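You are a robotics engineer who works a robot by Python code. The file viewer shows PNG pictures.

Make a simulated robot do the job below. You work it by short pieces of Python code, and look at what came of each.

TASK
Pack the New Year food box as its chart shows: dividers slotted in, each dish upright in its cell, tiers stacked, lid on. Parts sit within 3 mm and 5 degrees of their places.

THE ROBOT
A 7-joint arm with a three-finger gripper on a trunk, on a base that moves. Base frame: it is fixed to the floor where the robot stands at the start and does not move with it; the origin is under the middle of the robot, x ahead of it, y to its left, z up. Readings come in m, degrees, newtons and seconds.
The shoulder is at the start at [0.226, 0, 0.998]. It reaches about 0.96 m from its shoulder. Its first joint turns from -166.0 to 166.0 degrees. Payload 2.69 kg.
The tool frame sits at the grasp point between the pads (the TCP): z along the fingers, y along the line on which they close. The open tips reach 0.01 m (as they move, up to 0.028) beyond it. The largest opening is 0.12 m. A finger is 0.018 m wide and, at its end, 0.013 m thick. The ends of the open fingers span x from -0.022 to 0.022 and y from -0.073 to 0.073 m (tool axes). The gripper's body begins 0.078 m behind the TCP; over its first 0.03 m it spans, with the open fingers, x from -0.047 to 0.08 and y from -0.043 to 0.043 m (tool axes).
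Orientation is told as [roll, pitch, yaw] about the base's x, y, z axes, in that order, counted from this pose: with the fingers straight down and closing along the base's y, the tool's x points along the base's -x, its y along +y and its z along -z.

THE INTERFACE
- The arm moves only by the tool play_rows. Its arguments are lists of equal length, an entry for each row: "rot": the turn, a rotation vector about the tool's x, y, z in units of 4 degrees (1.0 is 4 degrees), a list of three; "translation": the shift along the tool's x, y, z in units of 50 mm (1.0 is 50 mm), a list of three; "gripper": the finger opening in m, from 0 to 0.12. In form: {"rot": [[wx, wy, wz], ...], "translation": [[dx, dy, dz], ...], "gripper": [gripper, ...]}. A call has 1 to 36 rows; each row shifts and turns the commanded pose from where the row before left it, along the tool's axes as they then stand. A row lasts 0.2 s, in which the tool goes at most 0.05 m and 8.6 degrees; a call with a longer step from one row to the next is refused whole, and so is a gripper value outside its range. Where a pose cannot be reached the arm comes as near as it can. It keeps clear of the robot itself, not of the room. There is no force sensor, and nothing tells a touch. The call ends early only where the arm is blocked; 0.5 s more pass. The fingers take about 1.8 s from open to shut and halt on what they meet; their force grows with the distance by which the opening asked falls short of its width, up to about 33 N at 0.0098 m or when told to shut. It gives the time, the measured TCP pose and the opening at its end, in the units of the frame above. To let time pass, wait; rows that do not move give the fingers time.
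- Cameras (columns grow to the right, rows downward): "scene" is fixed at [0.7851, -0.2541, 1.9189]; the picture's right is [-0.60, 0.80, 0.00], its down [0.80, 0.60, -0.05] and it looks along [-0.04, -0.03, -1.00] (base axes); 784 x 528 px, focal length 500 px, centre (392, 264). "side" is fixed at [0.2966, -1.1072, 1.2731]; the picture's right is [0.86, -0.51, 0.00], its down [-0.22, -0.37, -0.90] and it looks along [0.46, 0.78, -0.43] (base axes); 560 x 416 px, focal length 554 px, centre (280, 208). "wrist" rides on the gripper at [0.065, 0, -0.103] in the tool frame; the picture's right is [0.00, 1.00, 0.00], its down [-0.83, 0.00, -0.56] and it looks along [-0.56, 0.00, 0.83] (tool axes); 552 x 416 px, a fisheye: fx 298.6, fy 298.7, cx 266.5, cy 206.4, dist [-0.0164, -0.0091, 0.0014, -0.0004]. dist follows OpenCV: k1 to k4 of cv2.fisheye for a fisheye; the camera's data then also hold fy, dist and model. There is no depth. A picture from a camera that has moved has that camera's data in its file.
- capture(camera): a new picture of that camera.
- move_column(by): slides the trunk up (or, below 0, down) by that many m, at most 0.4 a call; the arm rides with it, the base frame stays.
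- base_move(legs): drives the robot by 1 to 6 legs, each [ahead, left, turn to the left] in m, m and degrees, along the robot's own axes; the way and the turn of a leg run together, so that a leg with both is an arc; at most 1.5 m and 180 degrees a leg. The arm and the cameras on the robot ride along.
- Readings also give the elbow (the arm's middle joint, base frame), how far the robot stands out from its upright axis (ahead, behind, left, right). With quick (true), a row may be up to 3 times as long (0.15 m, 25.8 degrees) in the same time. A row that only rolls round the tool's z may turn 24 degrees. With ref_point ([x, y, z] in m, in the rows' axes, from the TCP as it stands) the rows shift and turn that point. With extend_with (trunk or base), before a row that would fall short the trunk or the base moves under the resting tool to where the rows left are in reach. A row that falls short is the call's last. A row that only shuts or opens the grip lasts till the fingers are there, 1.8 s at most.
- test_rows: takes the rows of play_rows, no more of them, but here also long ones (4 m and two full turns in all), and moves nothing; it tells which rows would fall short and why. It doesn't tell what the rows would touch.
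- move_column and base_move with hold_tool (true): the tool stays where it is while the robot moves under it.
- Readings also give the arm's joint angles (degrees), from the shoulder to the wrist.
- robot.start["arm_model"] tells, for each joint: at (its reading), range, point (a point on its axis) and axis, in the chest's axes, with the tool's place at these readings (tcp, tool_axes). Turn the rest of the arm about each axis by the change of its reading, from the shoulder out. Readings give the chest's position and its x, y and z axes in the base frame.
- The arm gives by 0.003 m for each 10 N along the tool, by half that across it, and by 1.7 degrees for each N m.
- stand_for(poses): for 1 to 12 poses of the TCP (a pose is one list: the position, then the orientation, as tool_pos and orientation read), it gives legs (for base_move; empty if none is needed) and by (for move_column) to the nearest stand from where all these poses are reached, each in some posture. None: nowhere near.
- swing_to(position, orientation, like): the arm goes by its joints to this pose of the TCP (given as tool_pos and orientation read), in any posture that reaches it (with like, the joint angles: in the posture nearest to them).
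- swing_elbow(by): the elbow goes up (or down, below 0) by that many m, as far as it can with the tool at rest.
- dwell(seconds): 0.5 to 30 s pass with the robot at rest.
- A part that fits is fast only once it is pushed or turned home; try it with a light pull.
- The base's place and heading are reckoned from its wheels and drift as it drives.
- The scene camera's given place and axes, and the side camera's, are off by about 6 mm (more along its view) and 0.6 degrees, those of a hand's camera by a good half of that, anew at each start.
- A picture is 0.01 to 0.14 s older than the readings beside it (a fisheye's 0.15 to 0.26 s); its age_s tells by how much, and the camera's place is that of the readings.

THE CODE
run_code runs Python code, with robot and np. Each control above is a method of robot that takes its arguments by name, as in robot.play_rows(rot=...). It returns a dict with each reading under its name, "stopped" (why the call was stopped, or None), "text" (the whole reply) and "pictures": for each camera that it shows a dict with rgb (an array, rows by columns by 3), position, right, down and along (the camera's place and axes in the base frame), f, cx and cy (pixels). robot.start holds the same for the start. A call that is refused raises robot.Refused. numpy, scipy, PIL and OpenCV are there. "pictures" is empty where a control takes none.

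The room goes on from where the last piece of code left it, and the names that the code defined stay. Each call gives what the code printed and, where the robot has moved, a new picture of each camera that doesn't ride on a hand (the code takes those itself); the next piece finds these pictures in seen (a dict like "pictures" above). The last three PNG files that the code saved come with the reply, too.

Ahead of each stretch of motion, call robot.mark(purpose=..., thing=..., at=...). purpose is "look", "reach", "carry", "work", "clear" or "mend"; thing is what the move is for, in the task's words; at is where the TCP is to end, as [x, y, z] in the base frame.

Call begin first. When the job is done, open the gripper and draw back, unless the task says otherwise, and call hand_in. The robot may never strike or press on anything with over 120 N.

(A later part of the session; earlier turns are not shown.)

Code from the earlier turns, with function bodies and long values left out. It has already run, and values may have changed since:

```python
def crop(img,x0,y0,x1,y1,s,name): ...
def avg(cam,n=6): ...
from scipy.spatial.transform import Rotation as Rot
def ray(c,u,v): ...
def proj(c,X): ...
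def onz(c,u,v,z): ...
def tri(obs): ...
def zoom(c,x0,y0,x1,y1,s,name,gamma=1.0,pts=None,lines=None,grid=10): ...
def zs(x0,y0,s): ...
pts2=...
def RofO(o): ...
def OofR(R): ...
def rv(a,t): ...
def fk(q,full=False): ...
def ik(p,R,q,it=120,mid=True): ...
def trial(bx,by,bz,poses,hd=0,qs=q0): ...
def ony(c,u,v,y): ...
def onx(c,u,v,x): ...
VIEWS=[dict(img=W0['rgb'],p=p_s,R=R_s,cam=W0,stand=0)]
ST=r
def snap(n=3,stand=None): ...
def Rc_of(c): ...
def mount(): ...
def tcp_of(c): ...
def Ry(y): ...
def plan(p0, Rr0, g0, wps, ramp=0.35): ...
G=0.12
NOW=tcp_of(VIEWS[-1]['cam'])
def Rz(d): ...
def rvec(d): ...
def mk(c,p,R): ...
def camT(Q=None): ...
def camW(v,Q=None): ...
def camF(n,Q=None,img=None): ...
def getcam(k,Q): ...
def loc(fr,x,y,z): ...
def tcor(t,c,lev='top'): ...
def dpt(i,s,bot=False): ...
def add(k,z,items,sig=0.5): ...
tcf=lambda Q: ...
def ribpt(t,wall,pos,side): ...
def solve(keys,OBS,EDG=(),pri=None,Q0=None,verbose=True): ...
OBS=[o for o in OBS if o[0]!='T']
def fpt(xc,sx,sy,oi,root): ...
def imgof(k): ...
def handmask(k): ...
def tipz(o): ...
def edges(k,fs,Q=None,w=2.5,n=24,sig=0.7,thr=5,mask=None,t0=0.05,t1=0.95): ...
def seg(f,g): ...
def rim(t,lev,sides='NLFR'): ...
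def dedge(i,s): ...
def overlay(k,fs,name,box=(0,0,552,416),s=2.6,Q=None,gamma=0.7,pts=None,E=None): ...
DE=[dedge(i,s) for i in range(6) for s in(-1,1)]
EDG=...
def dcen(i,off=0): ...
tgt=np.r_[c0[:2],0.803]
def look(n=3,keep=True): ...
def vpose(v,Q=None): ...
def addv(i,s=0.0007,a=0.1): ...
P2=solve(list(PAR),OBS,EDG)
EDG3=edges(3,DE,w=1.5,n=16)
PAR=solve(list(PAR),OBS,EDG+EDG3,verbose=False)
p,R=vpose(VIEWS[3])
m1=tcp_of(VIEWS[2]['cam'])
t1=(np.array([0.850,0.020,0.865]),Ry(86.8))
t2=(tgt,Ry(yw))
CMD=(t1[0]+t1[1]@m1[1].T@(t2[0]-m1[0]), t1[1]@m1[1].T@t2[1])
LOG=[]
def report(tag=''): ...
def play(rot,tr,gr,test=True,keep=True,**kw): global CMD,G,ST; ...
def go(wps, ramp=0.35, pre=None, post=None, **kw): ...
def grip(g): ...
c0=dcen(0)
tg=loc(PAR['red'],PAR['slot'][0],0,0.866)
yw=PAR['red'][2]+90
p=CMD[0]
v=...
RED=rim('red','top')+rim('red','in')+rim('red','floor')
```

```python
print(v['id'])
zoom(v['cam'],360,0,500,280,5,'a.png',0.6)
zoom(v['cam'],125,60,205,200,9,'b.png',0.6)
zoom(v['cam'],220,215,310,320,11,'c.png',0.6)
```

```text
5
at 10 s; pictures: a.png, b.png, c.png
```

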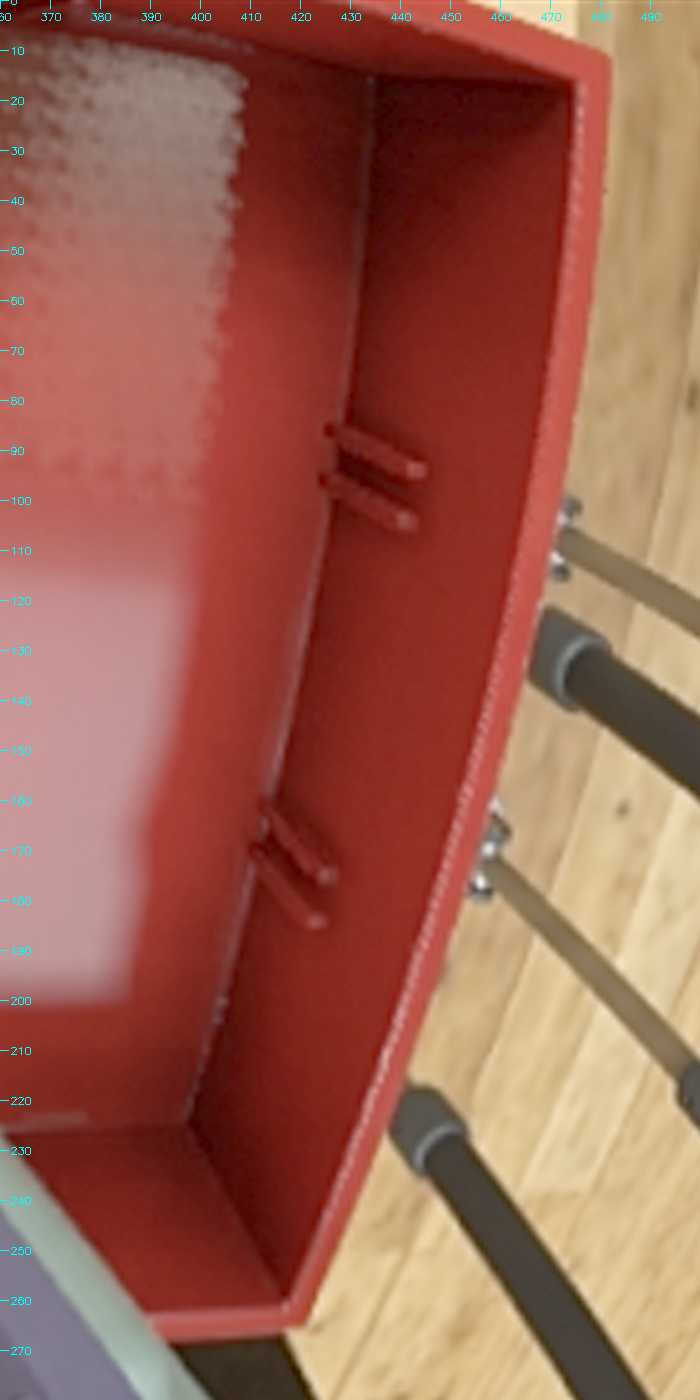

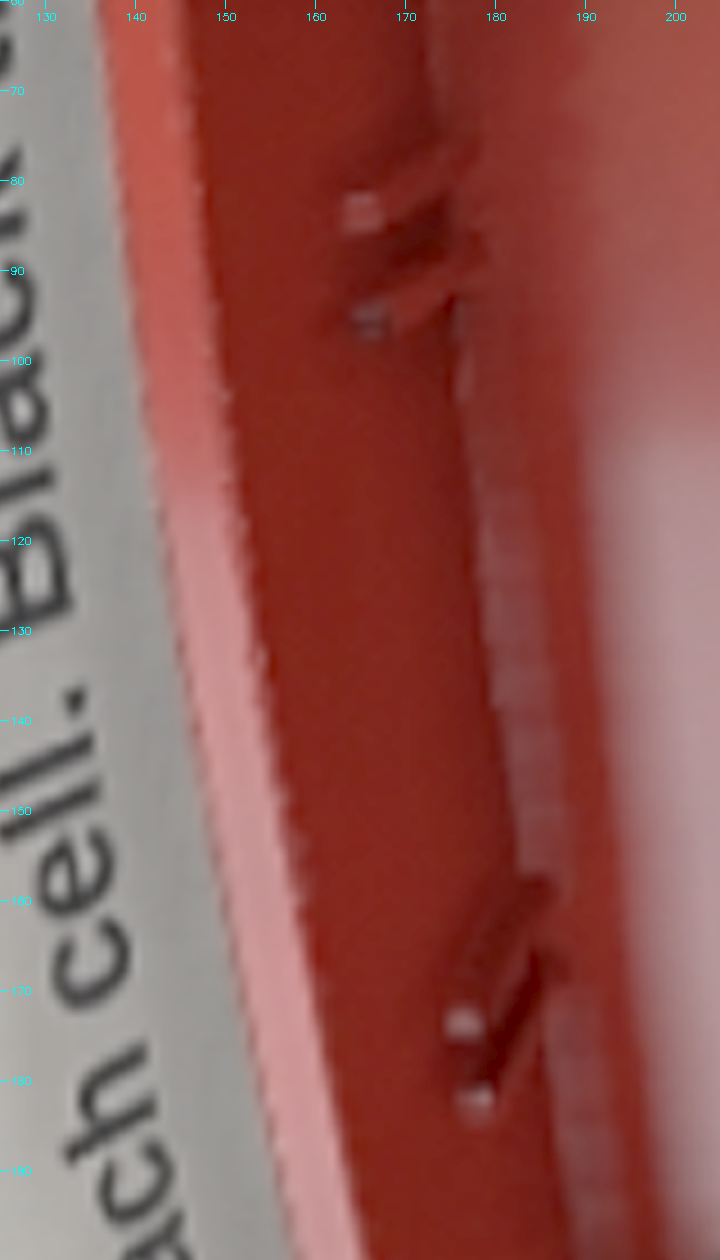

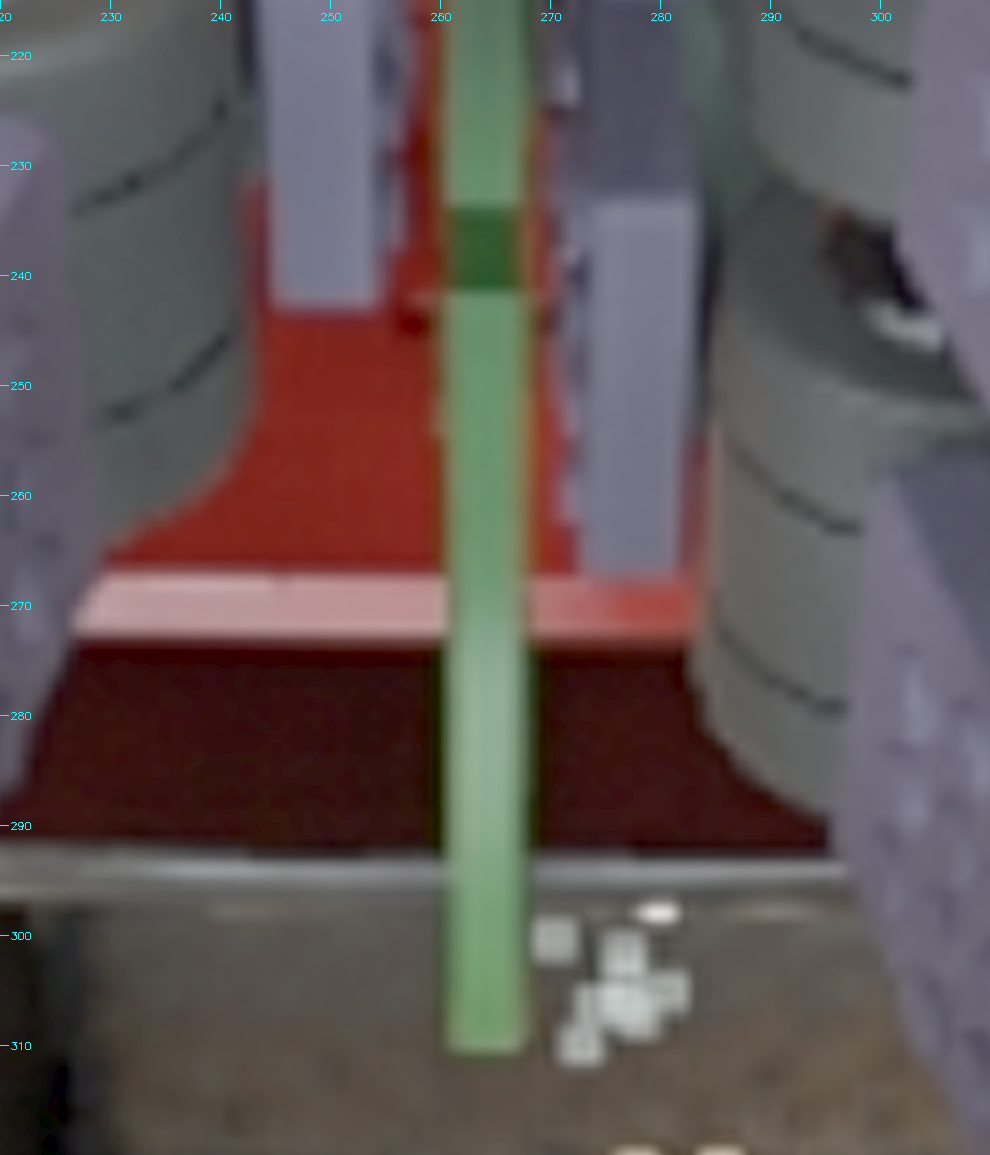

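```python
addv(4);addv(5)
add(5,zs(360,0,5),[(tcor('red','A'),612,60),(tcor('red','A','in'),573,82),(tcor('red','A','floor'),371,77),(tcor('red','B'),306,1326),(tcor('red','B','in'),285,1303),(tcor('red','B','floor'),186,1124),
 (ribpt('red','N',-1,-1),416,469),(ribpt('red','N',-1,1),406,520),(ribpt('red','N',1,-1),327,875),(ribpt('red','N',1,1),317,921)],0.5)
add(5,zs(125,60,9),[(ribpt('red','F',-1,-1),362,212),(ribpt('red','F',-1,1),370,318),(ribpt('red','F',1,-1),464,1022),(ribpt('red','F',1,1),476,1098)],0.4)
add(4,zs(150,0,4),[(dpt(0,'sR'),458,451),(dpt(0,'sL'),456,951),(dpt(0,'L'),455,1240),(dpt(1,'sR'),112,462)],0.5)
EDG4=edges(4,DE[2:],w=3,n=16)
PAR=solve(list(PAR),OBS,EDG+EDG3+EDG4,verbose=False)
EDG=[e for e in EDG if e[0]!=2]+edges(2,DE,w=1.5,n=14)+edges(2,rim('blk','top','L')+rim('blk','in','L'),w=2)
EDG4=edges(4,DE[2:],w=1.5,n=16)
EDG5=edges(5,rim('red','top')+rim('red','in'),w=2,n=24,sig=0.6)
ALLE=EDG+EDG3+EDG4+EDG5
PAR=solve(list(PAR),OBS,ALLE)
overlay(5,RED,'a.png',(110,0,500,330),3.6,E=EDG5)
```

```text
rms 0.6
  wt [-0.0015  0.0004 -0.0019] +- [0.0003 0.0002 0.0008]
  wr [-0.1767  0.1098  0.0818] +- [0.0729 0.0698 0.1068]
  sct [ 0.0003 -0.0016 -0.0069] +- [0.0046 0.0049 0.0028]
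  scr [-0.3359 -0.072  -0.0157] +- [0.254  0.2335 0.1241]
  sdt [ 0.0025 -0.0008 -0.0047] +- [0.0035 0.0036 0.0039]
  sdr [-0.0484  0.4341 -0.1945] +- [0.1685 0.2131 0.1439]
  st0 [0.0015 0.0014 0.0569] +- [0.0012 0.001  0.1399]
  red [ 0.7147 -0.2659 -1.7772] +- [0.0006 0.0006 0.1364]
  blk [ 0.7057 -0.045  -3.3114] +- [0.0005 0.0005 0.1308]
  S [0.1945] +- [0.0005]
  zt [0.8182] +- [0.001]
  zf [0.769] +- [0.0011]
  tw [0.0054] +- [0.0001]
  ztab [0.758] +- [0.0014]
  rack [ 0.8539  0.0166 -3.4235] +- [0.0005 0.0005 0.1164]
  pitch [0.035] +- [0.0001]
  L [0.1819] +- [0.0005]
  zd [0.7906] +- [0.001]
  zdb [0.7657] +- [0.0011]
  slot [0.0312] +- [0.0001]
  tc [0.6025 0.141 ] +- [0.001  0.0009]
  doff [-0.0002 -0.0001  0.      0.      0.0001  0.0002] +- [0.0002 0.0002 0.0003 0.0002 0.0002 0.0002]
  dlat [-0. -0.  0.  0.  0. -0.] +- [0.0002 0.0002 0.0001 0.0001 0.0002 0.0002]
  tipz [0.01   0.0278] +- [0.0006 0.0007]
  rootz [0.0459] +- [0.0004]
  rib [0.0037 0.0017 0.0246] +- [0.0001 0.0002 0.0006]
  fw [0.0088] +- [0.0001]
  toe [0.0022 0.002 ] +- [0.0004 0.0003]
  dth [0.0037] +- [0.0001]
  hop [0.0108] +- [0.0003]
  v0 [ 0.0001  0.0001  0.0001  0.0174 -0.0069  0.0156] +- [0.0007 0.0007 0.0006 0.093  0.0853 0.0967]
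  v1 [-0.0006  0.0001  0.0004  0.0206 -0.0538  0.0653] +- [0.0007 0.0005 0.0006 0.0819 0.0913 0.0747]
  v2 [-0.0003 -0.0001 -0.0002  0.0738  0.0974 -0.1815] +- [0.0004 0.0004 0.0004 0.0912 0.0841 0.0728]
  v3 [ 0.0004 -0.0001  0.0016 -0.0655 -0.0339  0.0533] +- [0.0004 0.0004 0.0005 0.0818 0.0756 0.0714]
  v4 [ 0.0004 -0.0003 -0.0007 -0.0554 -0.0444  0.0068] +- [0.0004 0.0004 0.0005 0.0935 0.0907 0.0776]
  v5 [-0.0001  0.0003 -0.0002 -0.0518 -0.022  -0.0234] +- [0.0005 0.0006 0.0005 0.0878 0.0944 0.0912]
at 10 s; pictures: a.png
```

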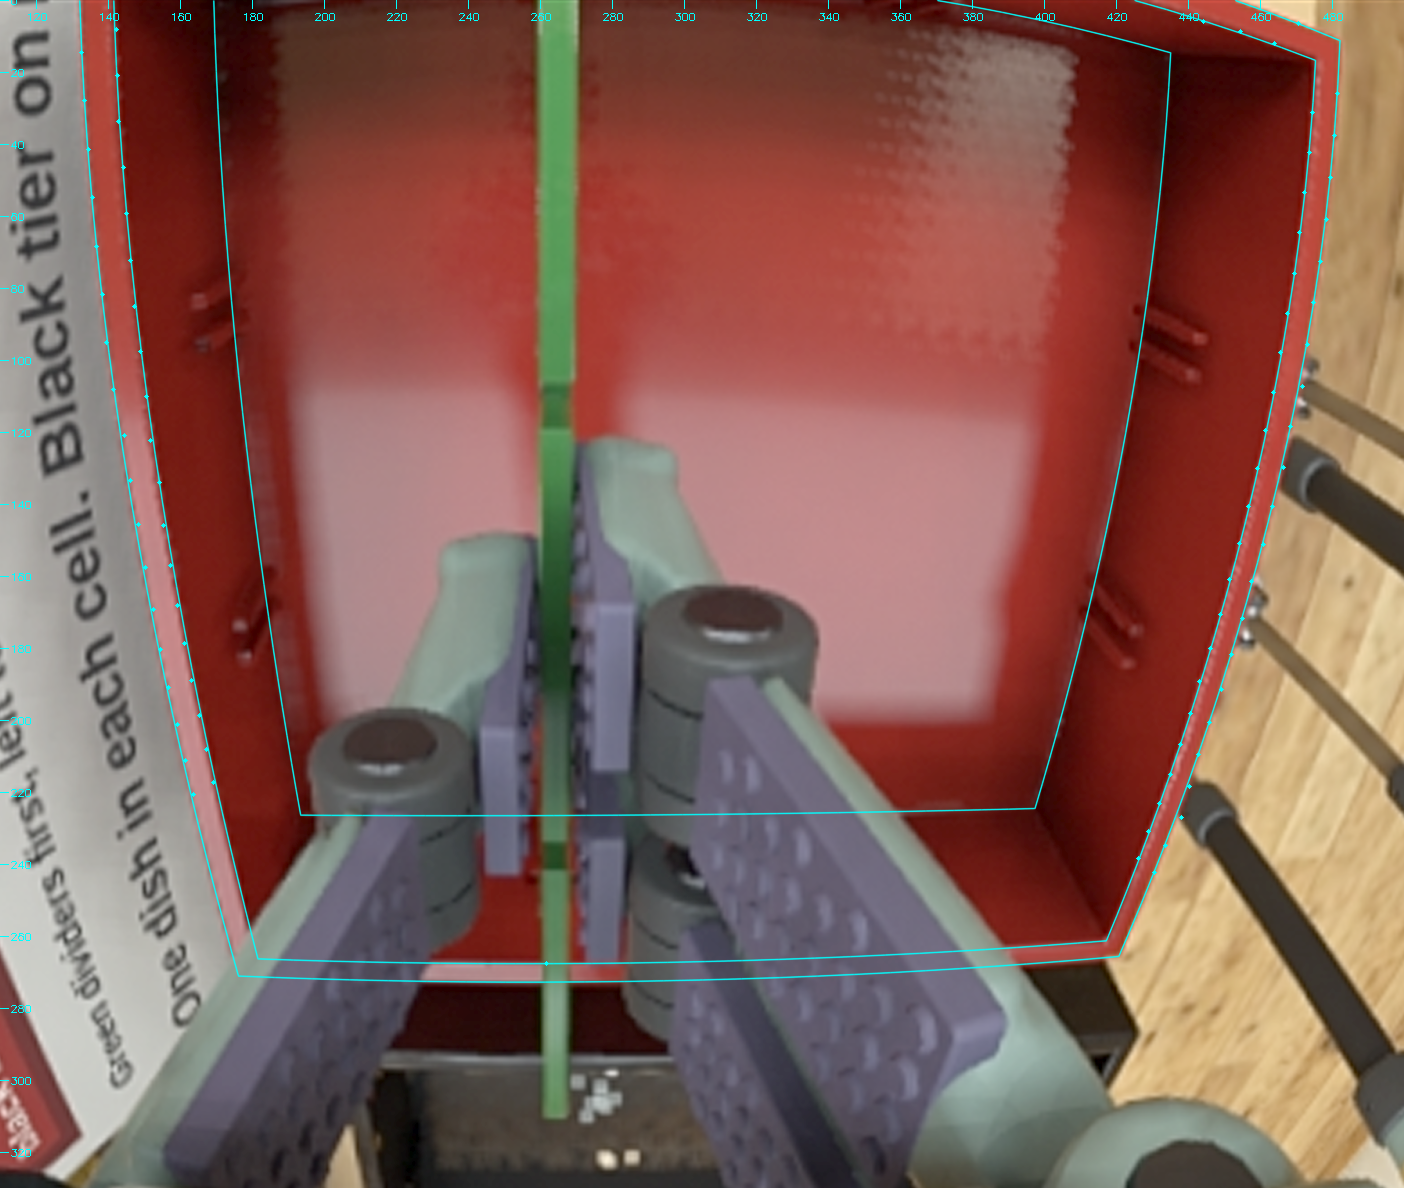

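```python
def hpt(Q,s,side=0,dz=0):
    x,y,z,a_,b_=Q['hd']; return np.array([x+s,y+np.radians(a_)*s+side*Q['dth'][0]/2,z+np.radians(b_)*s+dz])
def fit_held(k,hd0,marks=(),sig=(0.0005,0.001,0.0005,0.4,0.2),verbose=True):
    # held divider in the tool frame, from its top edges and marks along it
    Q=dict(PAR); Q['hd']=np.array(hd0,float)
    global getcam
    g0=getcam; getcam=lambda kk,Q:camT(Q)
    try:
        m=np.zeros((416,552),np.uint8); m[118:270]=1; m[315:]=1
        fs=[(lambda Q,s=s:(hpt(Q,-0.09,s),hpt(Q,0.075,s))) for s in(-1,1)]
        for it in range(2):
            E=edges(k,fs,Q,w=2.5 if it==0 else 1.5,n=50,mask=m,sig=0.5,t0=0.01)
            O=[(k,(lambda Q,s=s:hpt(Q,s)),np.array(px),0.5) for s,px in marks]
            Q=solve(['hd'],O,E,pri=dict(hd=(np.array(hd0),np.array(sig))),Q0=Q,verbose=False)
    finally: getcam=g0
    if verbose: print('held',(Q['hd'][:3]*1000).round(2),Q['hd'][3:].round(2))
    return Q['hd']
def held_from_rack(k,i):
    p,R=vpose(VIEWS[k]); A=R.T@(dpt(i,'L')(PAR)-p); B=R.T@(dpt(i,'R')(PAR)-p); c=(A+B)/2; d=B-A
    return np.array([c[0],c[1],c[2],np.degrees(d[1]/d[0]),np.degrees(d[2]/d[0])])
def in_tier(t,X): return Rz(-PAR[t][2])@(X-[PAR[t][0],PAR[t][1],PAR['zf'][0]])
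def ends(k,t,hd):
    p,R=vpose(VIEWS[k]); Q=dict(PAR,hd=hd); L=PAR['L'][0]/2
    E_=np.array([in_tier(t,p+R@hpt(Q,s,0,0.025)) for s in(-L,L)]); print('bottom ends in tier mm',(E_*1000).round(2).tolist(),'tool',OofR(R).round(2),'pose-cmd',((p-VIEWS[k]['cmd'][0])*1000).round(2)); return E_
h0=held_from_rack(4,0); print(h0)
s_=PAR['slot'][0]
HD=fit_held(5,h0,[(-PAR['L'][0]/2,(264.1,310.6)),(-s_,(264.2,237.7)),(s_,(264.5,112.8))])
ends(5,'red',HD); ends(4,'red',HD)
```

```text
[-0.00053292 -0.00027756  0.01141985  0.26024769  0.30905096]
held [-0.34 -0.17 10.93] [0.11 0.37]
bottom ends in tier mm [[30.17, 91.28, 63.47], [29.1, -90.61, 62.61]] tool [ 0.3  0.1 88. ] pose-cmd [-1.28 -0.18  1.94]
bottom ends in tier mm [[132.64, 377.11, -2.78], [127.88, 195.27, -2.96]] tool [ 0.11  0.31 86.84] pose-cmd [-0.58 -0.74  0.23]
at 10 s; pictures: none, as the robot has not moved
```

```python
def aim(k,t,hd,cx,cy,zb,yaw):
    # command pose that puts the held divider's bottom centre at (cx,cy,zb) in the tier; yaw = tool yaw in the tier
    p,R=vpose(VIEWS[k]); Q=dict(PAR,hd=hd); cp,cR=VIEWS[k]['cmd']
    Rd=rvec([0,0,hd[3]])@rvec([0,-hd[4],0])          # divider axes in the tool
    Rw=Ry(PAR[t][2]+yaw)@Rd.T
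    pw=loc(PAR[t],cx,cy,PAR['zf'][0]+zb)-Rw@hpt(Q,0,0,0.025)
    return cp+(pw-p),(Rw@R.T)@cR
def fitview(k,fs,w=3,extra=(),sig=(0.001,0.2),n=24):
    global PAR
    addv(k,*sig); key='v%d'%k
    for w_ in(w,1.5):
        E=edges(k,fs,w=w_,n=n,sig=0.6)
        PAR=solve([key],list(extra),E,verbose=False)
    c=getcam(k,PAR); r=np.concatenate([((proj(c,f(PAR)[0]+ts[:,None]*(f(PAR)[1]-f(PAR)[0]))-px)*nn).sum(1) for _,f,ts,px,nn,s in E])
    print('view',k,(PAR[key][:3]*1000).round(2),PAR[key][3:].round(2),'n',len(r),'rms',r.std().round(2)); return E
pc,Rc=aim(5,'red',HD,s_,0,0.028,90); print(pc,OofR(Rc))
v=go([dict(p=[pc[0],pc[1],CMD[0][2]-0.004],R=Rc,v=0.02,r=0.002),dict(p=pc,v=0.05)])
k=v['id']
E=fitview(k,rim('red','top')+rim('red','in'))
HD2=fit_held(k,HD); ends(k,'red',HD2)
ribs=lambda t,ps:[ribpt(t,w,p,s)(PAR) for w in'NFLR' for p in ps for s in(-1,1)]
overlay(k,RED,'a.png',(60,0,552,330),2.9,pts=ribs('red',(-1,1)))
zoom(v['cam'],220,215,310,320,11,'b.png',0.6)
```

```text
[ 0.74699012 -0.26684582  0.83095825] [-0.30155033  0.27155493 88.45937421]
[6 rows] t 11.3 cmd [ 0.747  -0.2668  0.831 ] [-0.3   0.27 88.46] cam-cmd [-1.4 -0.6  1.4] [-0.24  0.21  0.07] read-cmd [-2.6 -0.6  0.3] open 0.0041 q [-21 105  91 109  76  84   4] 
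view 6 [0.56 0.72 0.79] [-0.11 -0.04 -0.01] n 67 rms 0.34
held [-0.34 -0.18 10.49] [0.11 0.36]
bottom ends in tier mm [[31.49, 91.1, 28.24], [32.09, -90.79, 29.06]] tool [-0.14  0.62 88.52] pose-cmd [-0.83  0.12  2.16]
at 11 s; pictures: scene, side, a.png, b.png
```

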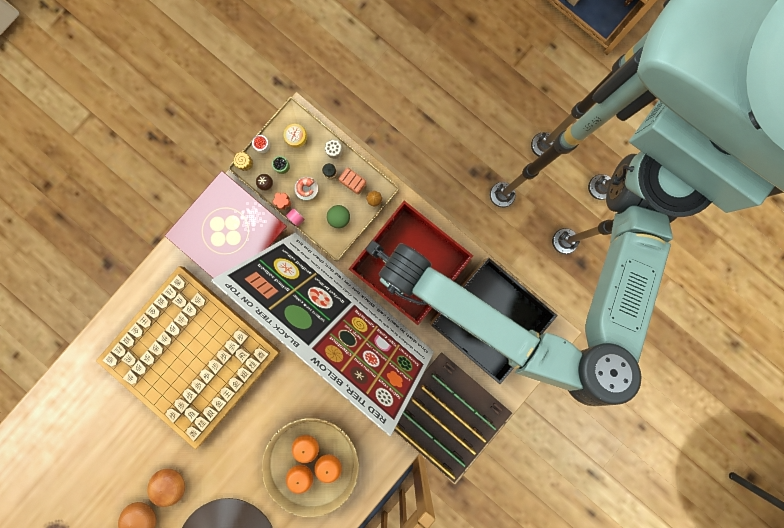

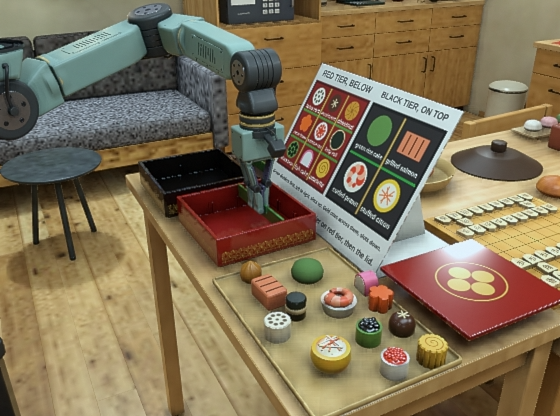

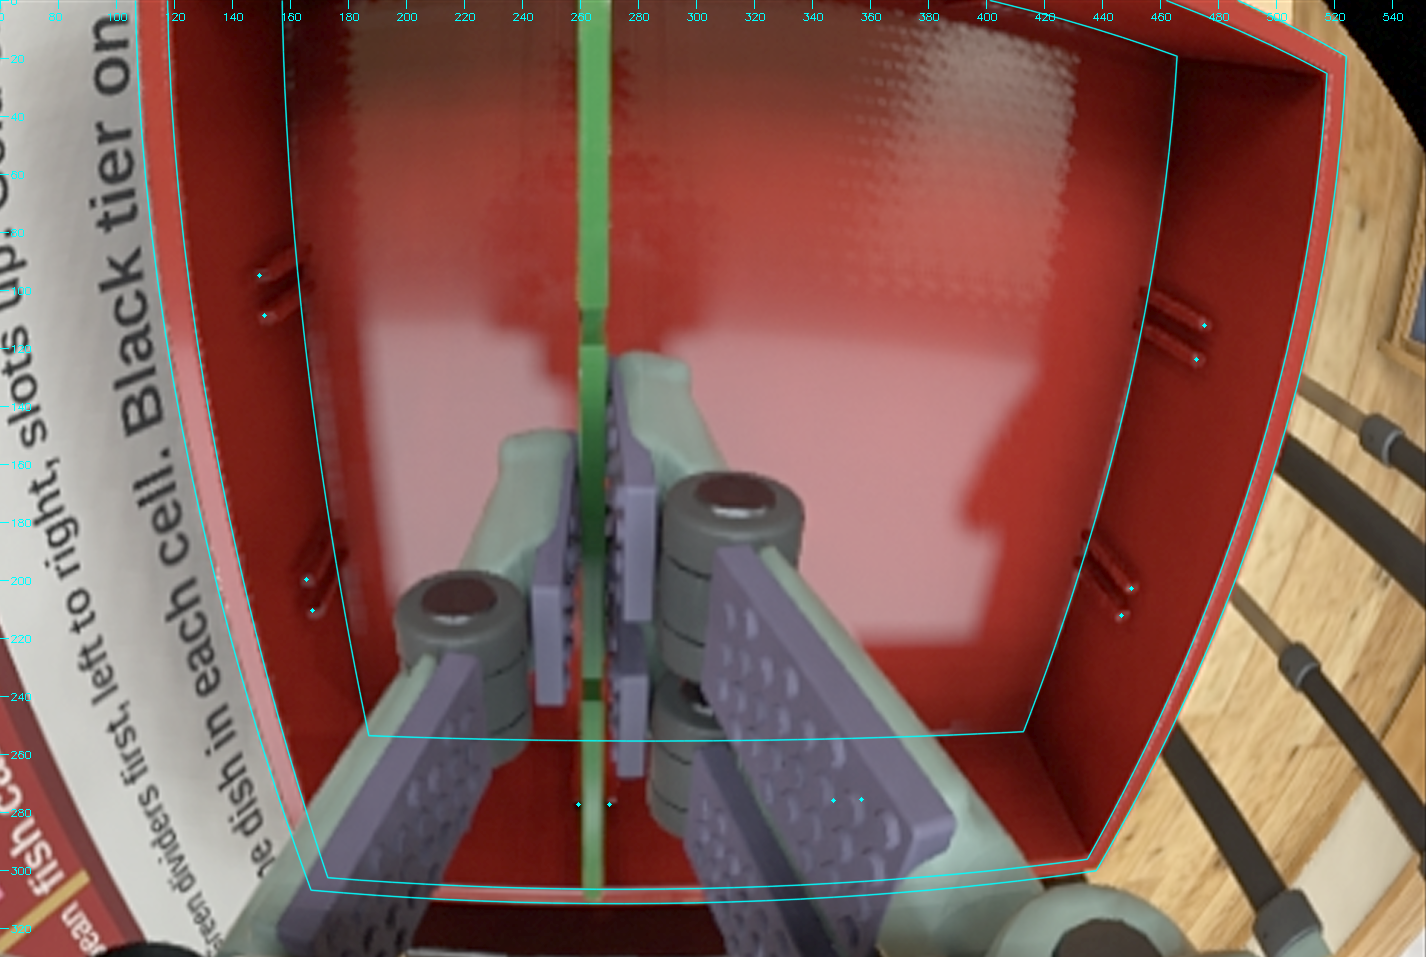

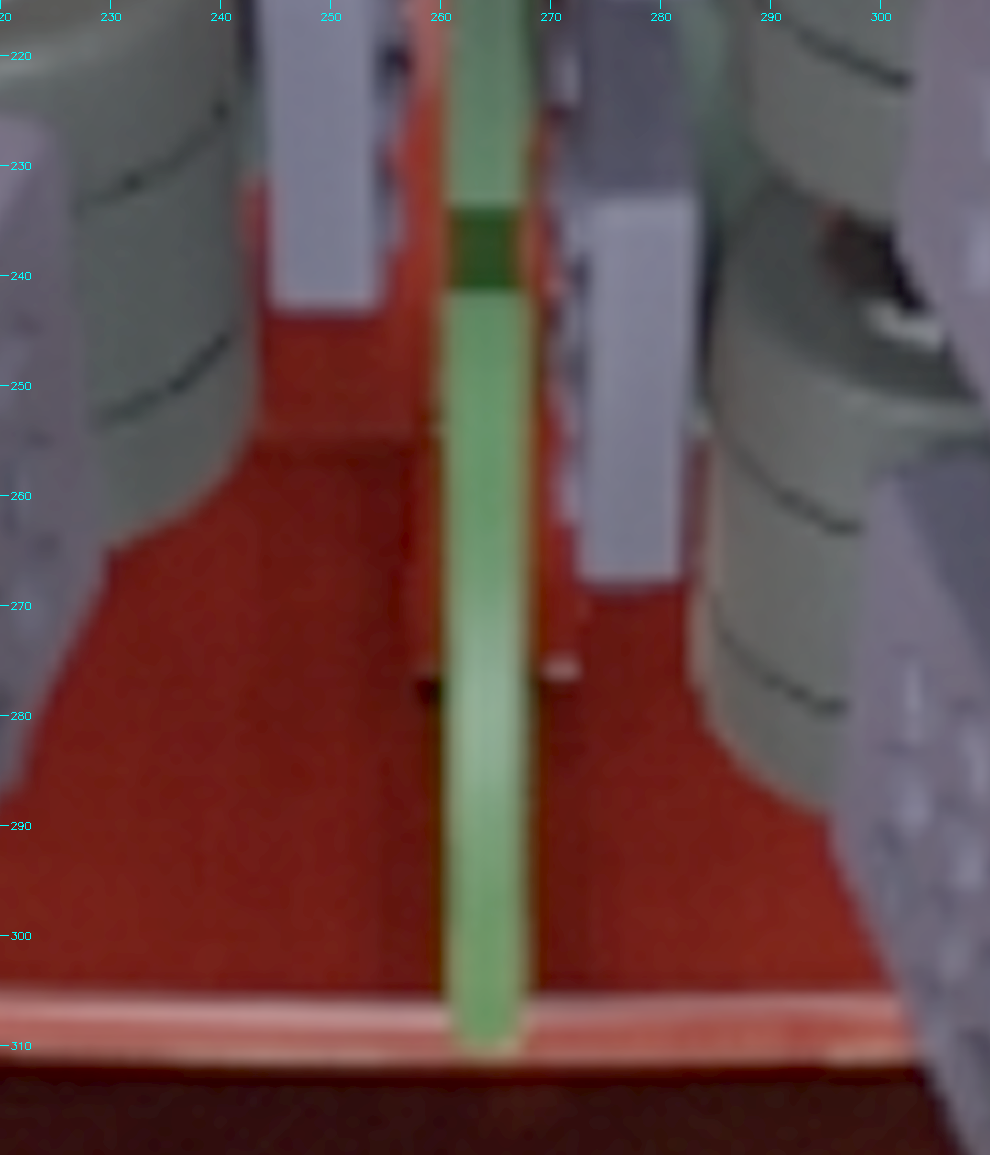

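```python
pc,Rc=aim(6,'red',HD,0.0309,0,0.0258,90); print(pc,OofR(Rc))
v=go([dict(p=pc,R=Rc,v=0.02)])
k=v['id']
E=fitview(k,rim('red','top')+rim('red','in'))
ends(k,'red',HD)
overlay(k,[],'b.png',(235,245,295,320),14,pts=ribs('red',(-1,1)),gamma=0.6)
```

```text
[ 0.74619151 -0.26713387  0.8285423 ] [-0.15899879  0.01703559 88.27239197]
[2 rows] t 12.2 cmd [ 0.7462 -0.2671  0.8285] [-0.16  0.02 88.27] cam-cmd [-2.6 -1.8  1.3] [0.15 0.06 0.26] read-cmd [-0.9 -0.9  0.6] open 0.0041 q [-20 105  91 108  76  84   4] 
view 7 [ 1.59  0.77 -0.49] [-0.31 -0.06 -0.4 ] n 63 rms 0.41
bottom ends in tier mm [[31.22, 89.94, 24.75], [30.56, -91.95, 24.15]] tool [-0.17  0.18 88.13] pose-cmd [-0.98 -1.    0.81]
at 12 s; pictures: scene, side, b.png
```

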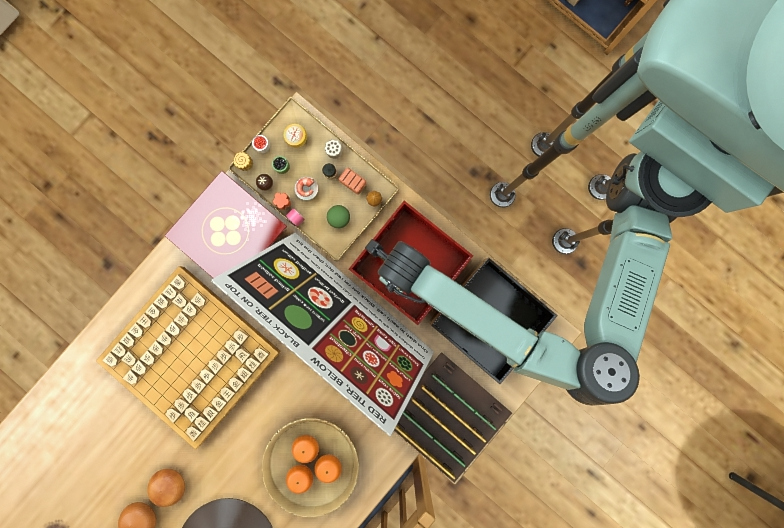

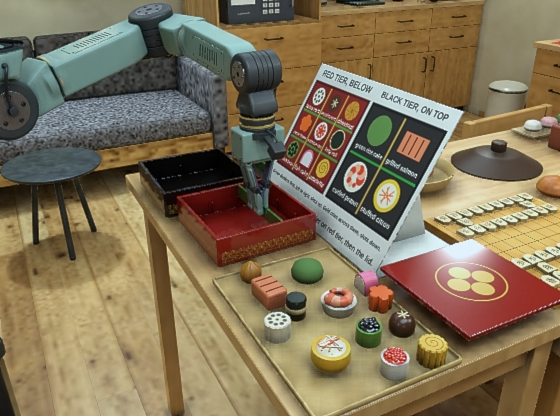

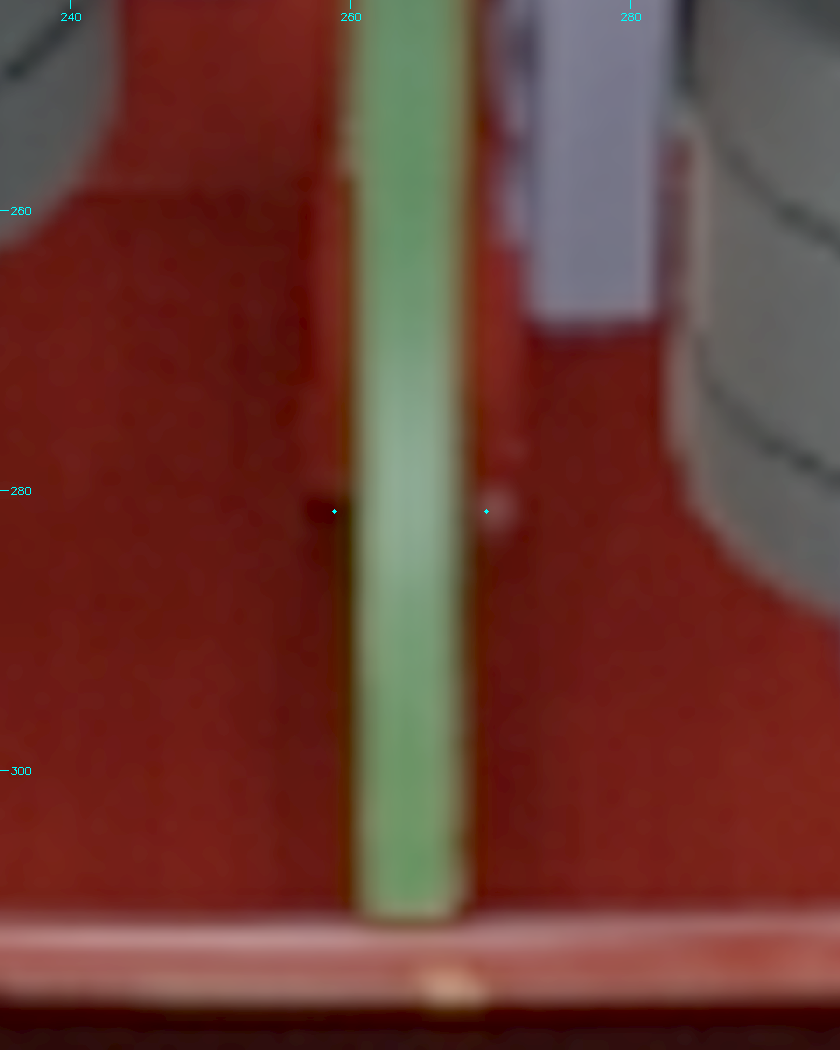

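```python
robot.mark(purpose='work',thing='green divider',at=[0.746,-0.267,0.804])
p=CMD[0]
v=go([dict(p=p+[0,0.0003,-0.006],v=0.02,r=0.001),dict(p=p+[0,0.0005,-0.0243],v=0.04)])
k=v['id']
E=fitview(k,rim('red','top')+rim('red','in'))
ends(k,'red',HD)
overlay(k,RED,'a.png',(40,0,552,340),2.7,pts=ribs('red',(-1,1)))
```

```text
[6 rows] t 13.8 cmd [ 0.7462 -0.2666  0.8042] [-0.16  0.02 88.27] cam-cmd [-1.5 -1.6  2.4] [-0.26  0.04  0.19] read-cmd [-1.6 -1.1 -0. ] open 0.0041 q [-20 104  93 109  78  82   4] 
view 8 [ 0.5  -0.01 -0.75] [ 0.02 -0.25  0.05] n 56 rms 0.54
bottom ends in tier mm [[30.75, 89.8, 1.22], [31.34, -92.1, 0.86]] tool [-0.37  0.25 88.52] pose-cmd [-0.96 -1.6   1.7 ]
at 14 s; pictures: scene, side, a.png
```

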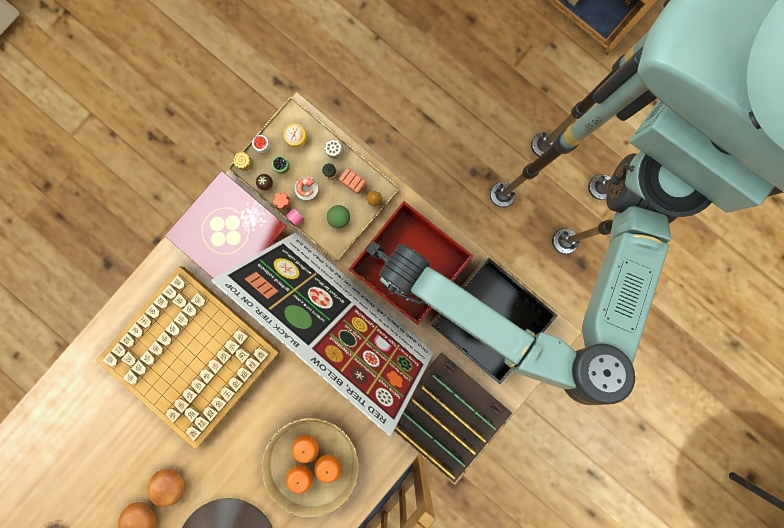

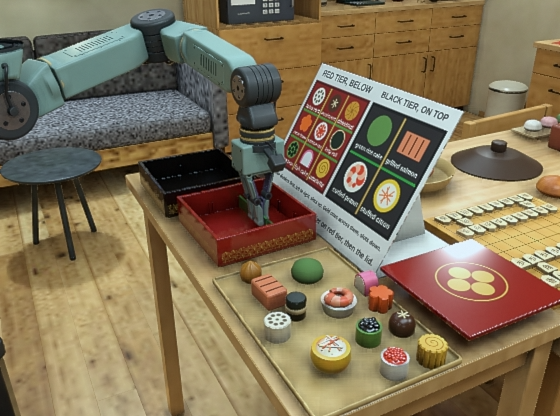

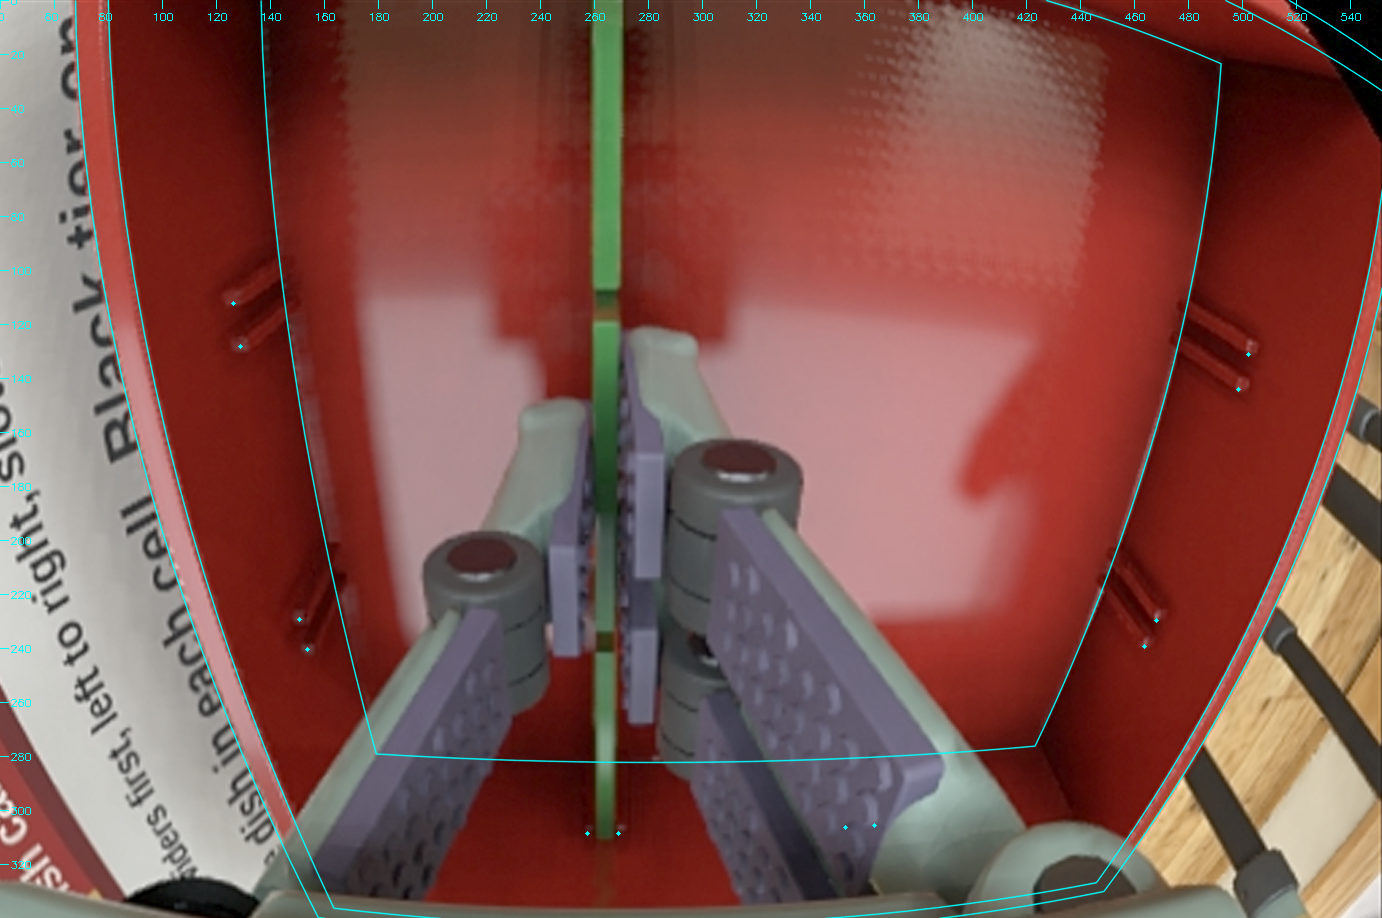

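```python
for n in('chTL','chTR','chBR','lidA','lidB','lidc'):
    o=pts2[n]; print(n,tri([(camF('sc'),*o[0][1:]),(camF('sd'),*o[1][1:])])[0].round(4))
BIAS=np.array([-0.0008,-0.0005,0.0013])
def release_and_reach(i,name,off=0,gopen=0.018):
    p=CMD[0]; c0=dcen(i,off); yw=PAR['rack'][2]+90; tg=np.r_[c0[:2],0.8025]-BIAS
    robot.mark(purpose='clear',thing=HELD,at=(p+[0,0,0.05]).tolist())
    go([dict(p=p+[0,0,-0.0007],g=0.0)],post=gopen,keep=False)
    robot.mark(purpose='reach',thing=name,at=tg.tolist())
    w=[dict(p=p+[0,0,0.02],v=0.12,r=0.004),dict(p=[p[0],p[1],0.88],r=0.03,g=0.02)]
    if i>=2: w.append(dict(p=[0.84,tg[1]+0.005,0.88],R=Ry(yw),r=0.05))
    w+=[dict(p=tg+[0,0,0.065],R=Ry(yw),r=0.03),dict(p=tg+[0,0,0.025],v=0.15,r=0.002),dict(p=tg,v=0.07)]
    return go(w)
def close_on(v,i,off=0):
    k=v['id']; E=fitview(k,[dedge(j,s) for j in range(i,6) for s in(-1,1)]+rackedges,w=3,n=16)
    h=held_from_rack(k,i); print('divider in tool',(h[:3]*1000).round(2),h[3:].round(2))
    return h
rackedges=[]
HELD='green divider'
v=release_and_reach(1,'green divider')
h=close_on(v,1)
overlay(v['id'],DE[2:],'a.png',(0,0,552,340),2.6,pts=[dpt(1,s)(PAR) for s in('L','sL','sR')])
```

```text
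chTL [ 0.9915 -0.1105  1.0245]
chTR [ 0.9701 -0.5276  1.0234]
chBR [ 0.8205 -0.5212  0.772 ]
lidA [ 0.8074 -0.7322  0.7941]
lidB [ 0.8182 -0.5375  0.7938]
lidc [ 0.9087 -0.6415  0.7965]
[2 rows] t 14.5 cmd [ 0.7462 -0.2666  0.8035] [-0.16  0.02 88.27] cam-cmd [-0.3 -1.9  1.2] [-0.33 -0.05  0.19] read-cmd [-0.1 -1.5  0.1] open 0.0179 q [-20 104  93 109  79  82   4] 
[14 rows] t 17.8 cmd [0.8896 0.015  0.8012] [ 0.    0.   86.58] cam-cmd [-1.  -2.7  0.5] [-0.05  0.23 -0.12] read-cmd [-1.  -0.9 -0.1] open 0.0206 q [-49  98  92  96  82  87  48] 
view 9 [ 0.36 -0.02 -0.87] [ 0.08  0.03 -0.03] n 117 rms 0.22
divider in tool [-2.05  0.29 10.25] [-0.15 -0.02]
at 18 s; pictures: scene, side, a.png
```

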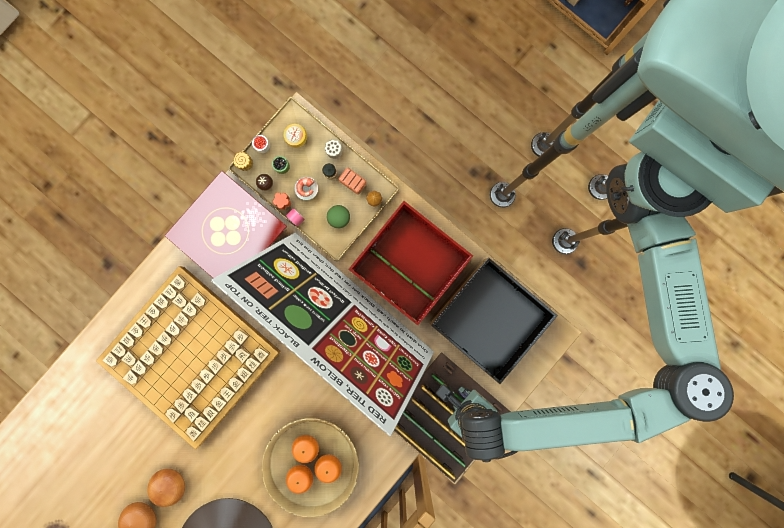

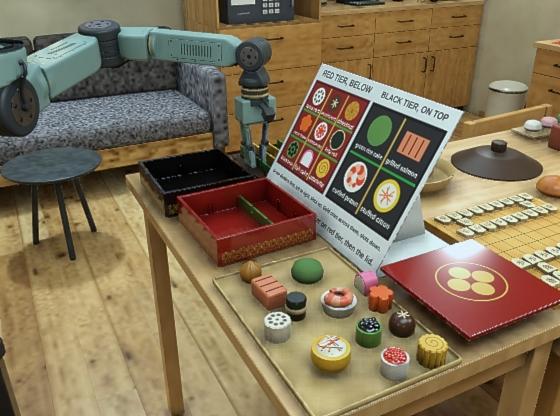

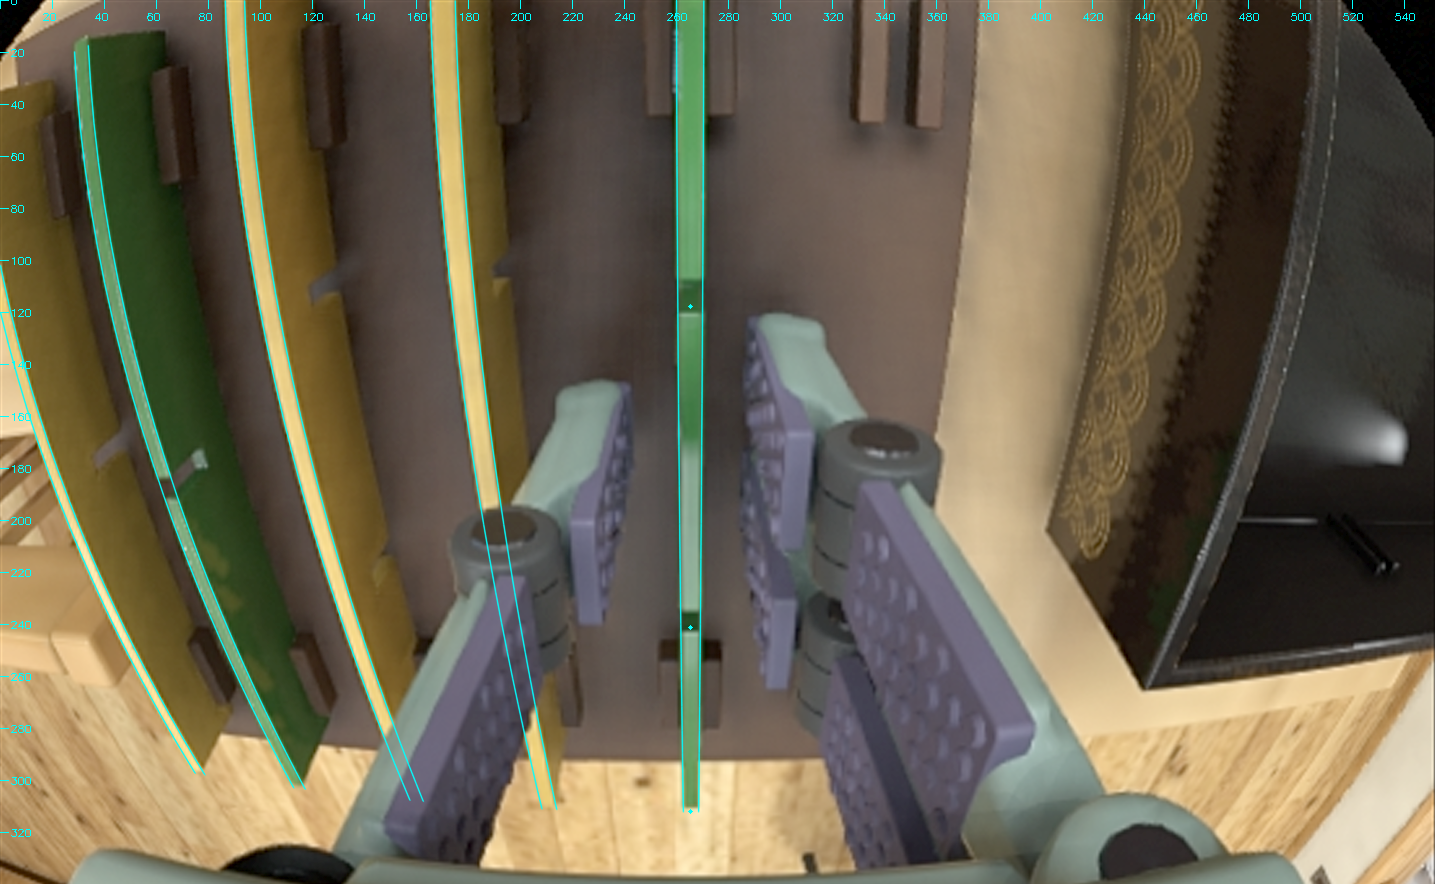

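```python
SLOTS={0:(-1,1),1:(-1,1),2:(),3:(),4:(0,),5:()}
def dcross(i,yf):
    def f(Q):
        y=yf(Q)+Q['doff'][i]; x=i*Q['pitch'][0]; return loc(Q['rack'],x-0.002,y,Q['zd'][0]),loc(Q['rack'],x+0.002,y,Q['zd'][0])
    return f
def crosses(i):
    return [dcross(i,lambda Q,s=s:s*Q['L'][0]/2) for s in(-1,1)]+[dcross(i,lambda Q,p=p,s=s:p*Q['slot'][0]+s*0.0025) for p in SLOTS[i] for s in(-1,1)]
NOM=np.zeros((416,552),np.uint8); NOM[325:]=1
def fitview(k,fs,w=3,extra=(),sig=(0.001,0.2),n=24,cross=(),cross0=(),more=None):
    global PAR
    addv(k,*sig); key='v%d'%k
    for it,w_ in enumerate((w,2,1.5)):
        E=edges(k,fs,w=w_,n=n,sig=0.6)+edges(k,cross,w=w_+(it==0),n=2,t0=.45,t1=.55,sig=0.5)+edges(k,cross0,w=w_+(it==0),n=2,t0=.45,t1=.55,sig=0.5,mask=NOM)
        if more: E+=more(w_)
        PAR=solve([key],list(extra),E,verbose=False)
    c=getcam(k,PAR); r=np.concatenate([((proj(c,f(PAR)[0]+ts[:,None]*(f(PAR)[1]-f(PAR)[0]))-px)*nn).sum(1) for _,f,ts,px,nn,s in E])
    print('view',k,(PAR[key][:3]*1000).round(2),PAR[key][3:].round(2),'n',len(r),'rms',r.std().round(2)); return E
def rackfit(v,i):
    k=v['id']; E=fitview(k,[dedge(j,s) for j in range(i,6) for s in(-1,1)],w=3,n=16,cross=[c for j in range(i+1,6) for c in crosses(j)],cross0=crosses(i))
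    h=held_from_rack(k,i); print('divider in tool',(h[:3]*1000).round(2),h[3:].round(2)); return h
h=rackfit(v,1)
v=grip(0.0)
h=rackfit(v,1); HD=fit_held(v['id'],h,sig=(0.0001,0.001,0.0001,0.4,0.05))
overlay(v['id'],DE[2:]+crosses(1)+crosses(4),'a.png',(0,0,400,340),3.2)
```

```text
view 9 [ 0.45  1.67 -1.06] [ 0.1  -0.06  0.02] n 134 rms 0.22
divider in tool [-0.35  0.29 10.06] [-0.11 -0.05]
[1 rows] t 18.8 cmd [0.8896 0.015  0.8012] [ 0.    0.   86.58] cam-cmd [-1.1 -2.7  0.6] [-0.06  0.26 -0.05] read-cmd [-1.1 -0.9 -0.1] open 0.0038 q [-49  98  92  96  82  87  48] 
view 10 [ 0.18  1.41 -0.3 ] [0.04 0.02 0.02] n 120 rms 0.37
divider in tool [-0.67 -0.1  10.91] [-0.03  0.04]
held [-0.67 -0.44 10.9 ] [0.02 0.04]
at 19 s; pictures: scene, side, a.png
```

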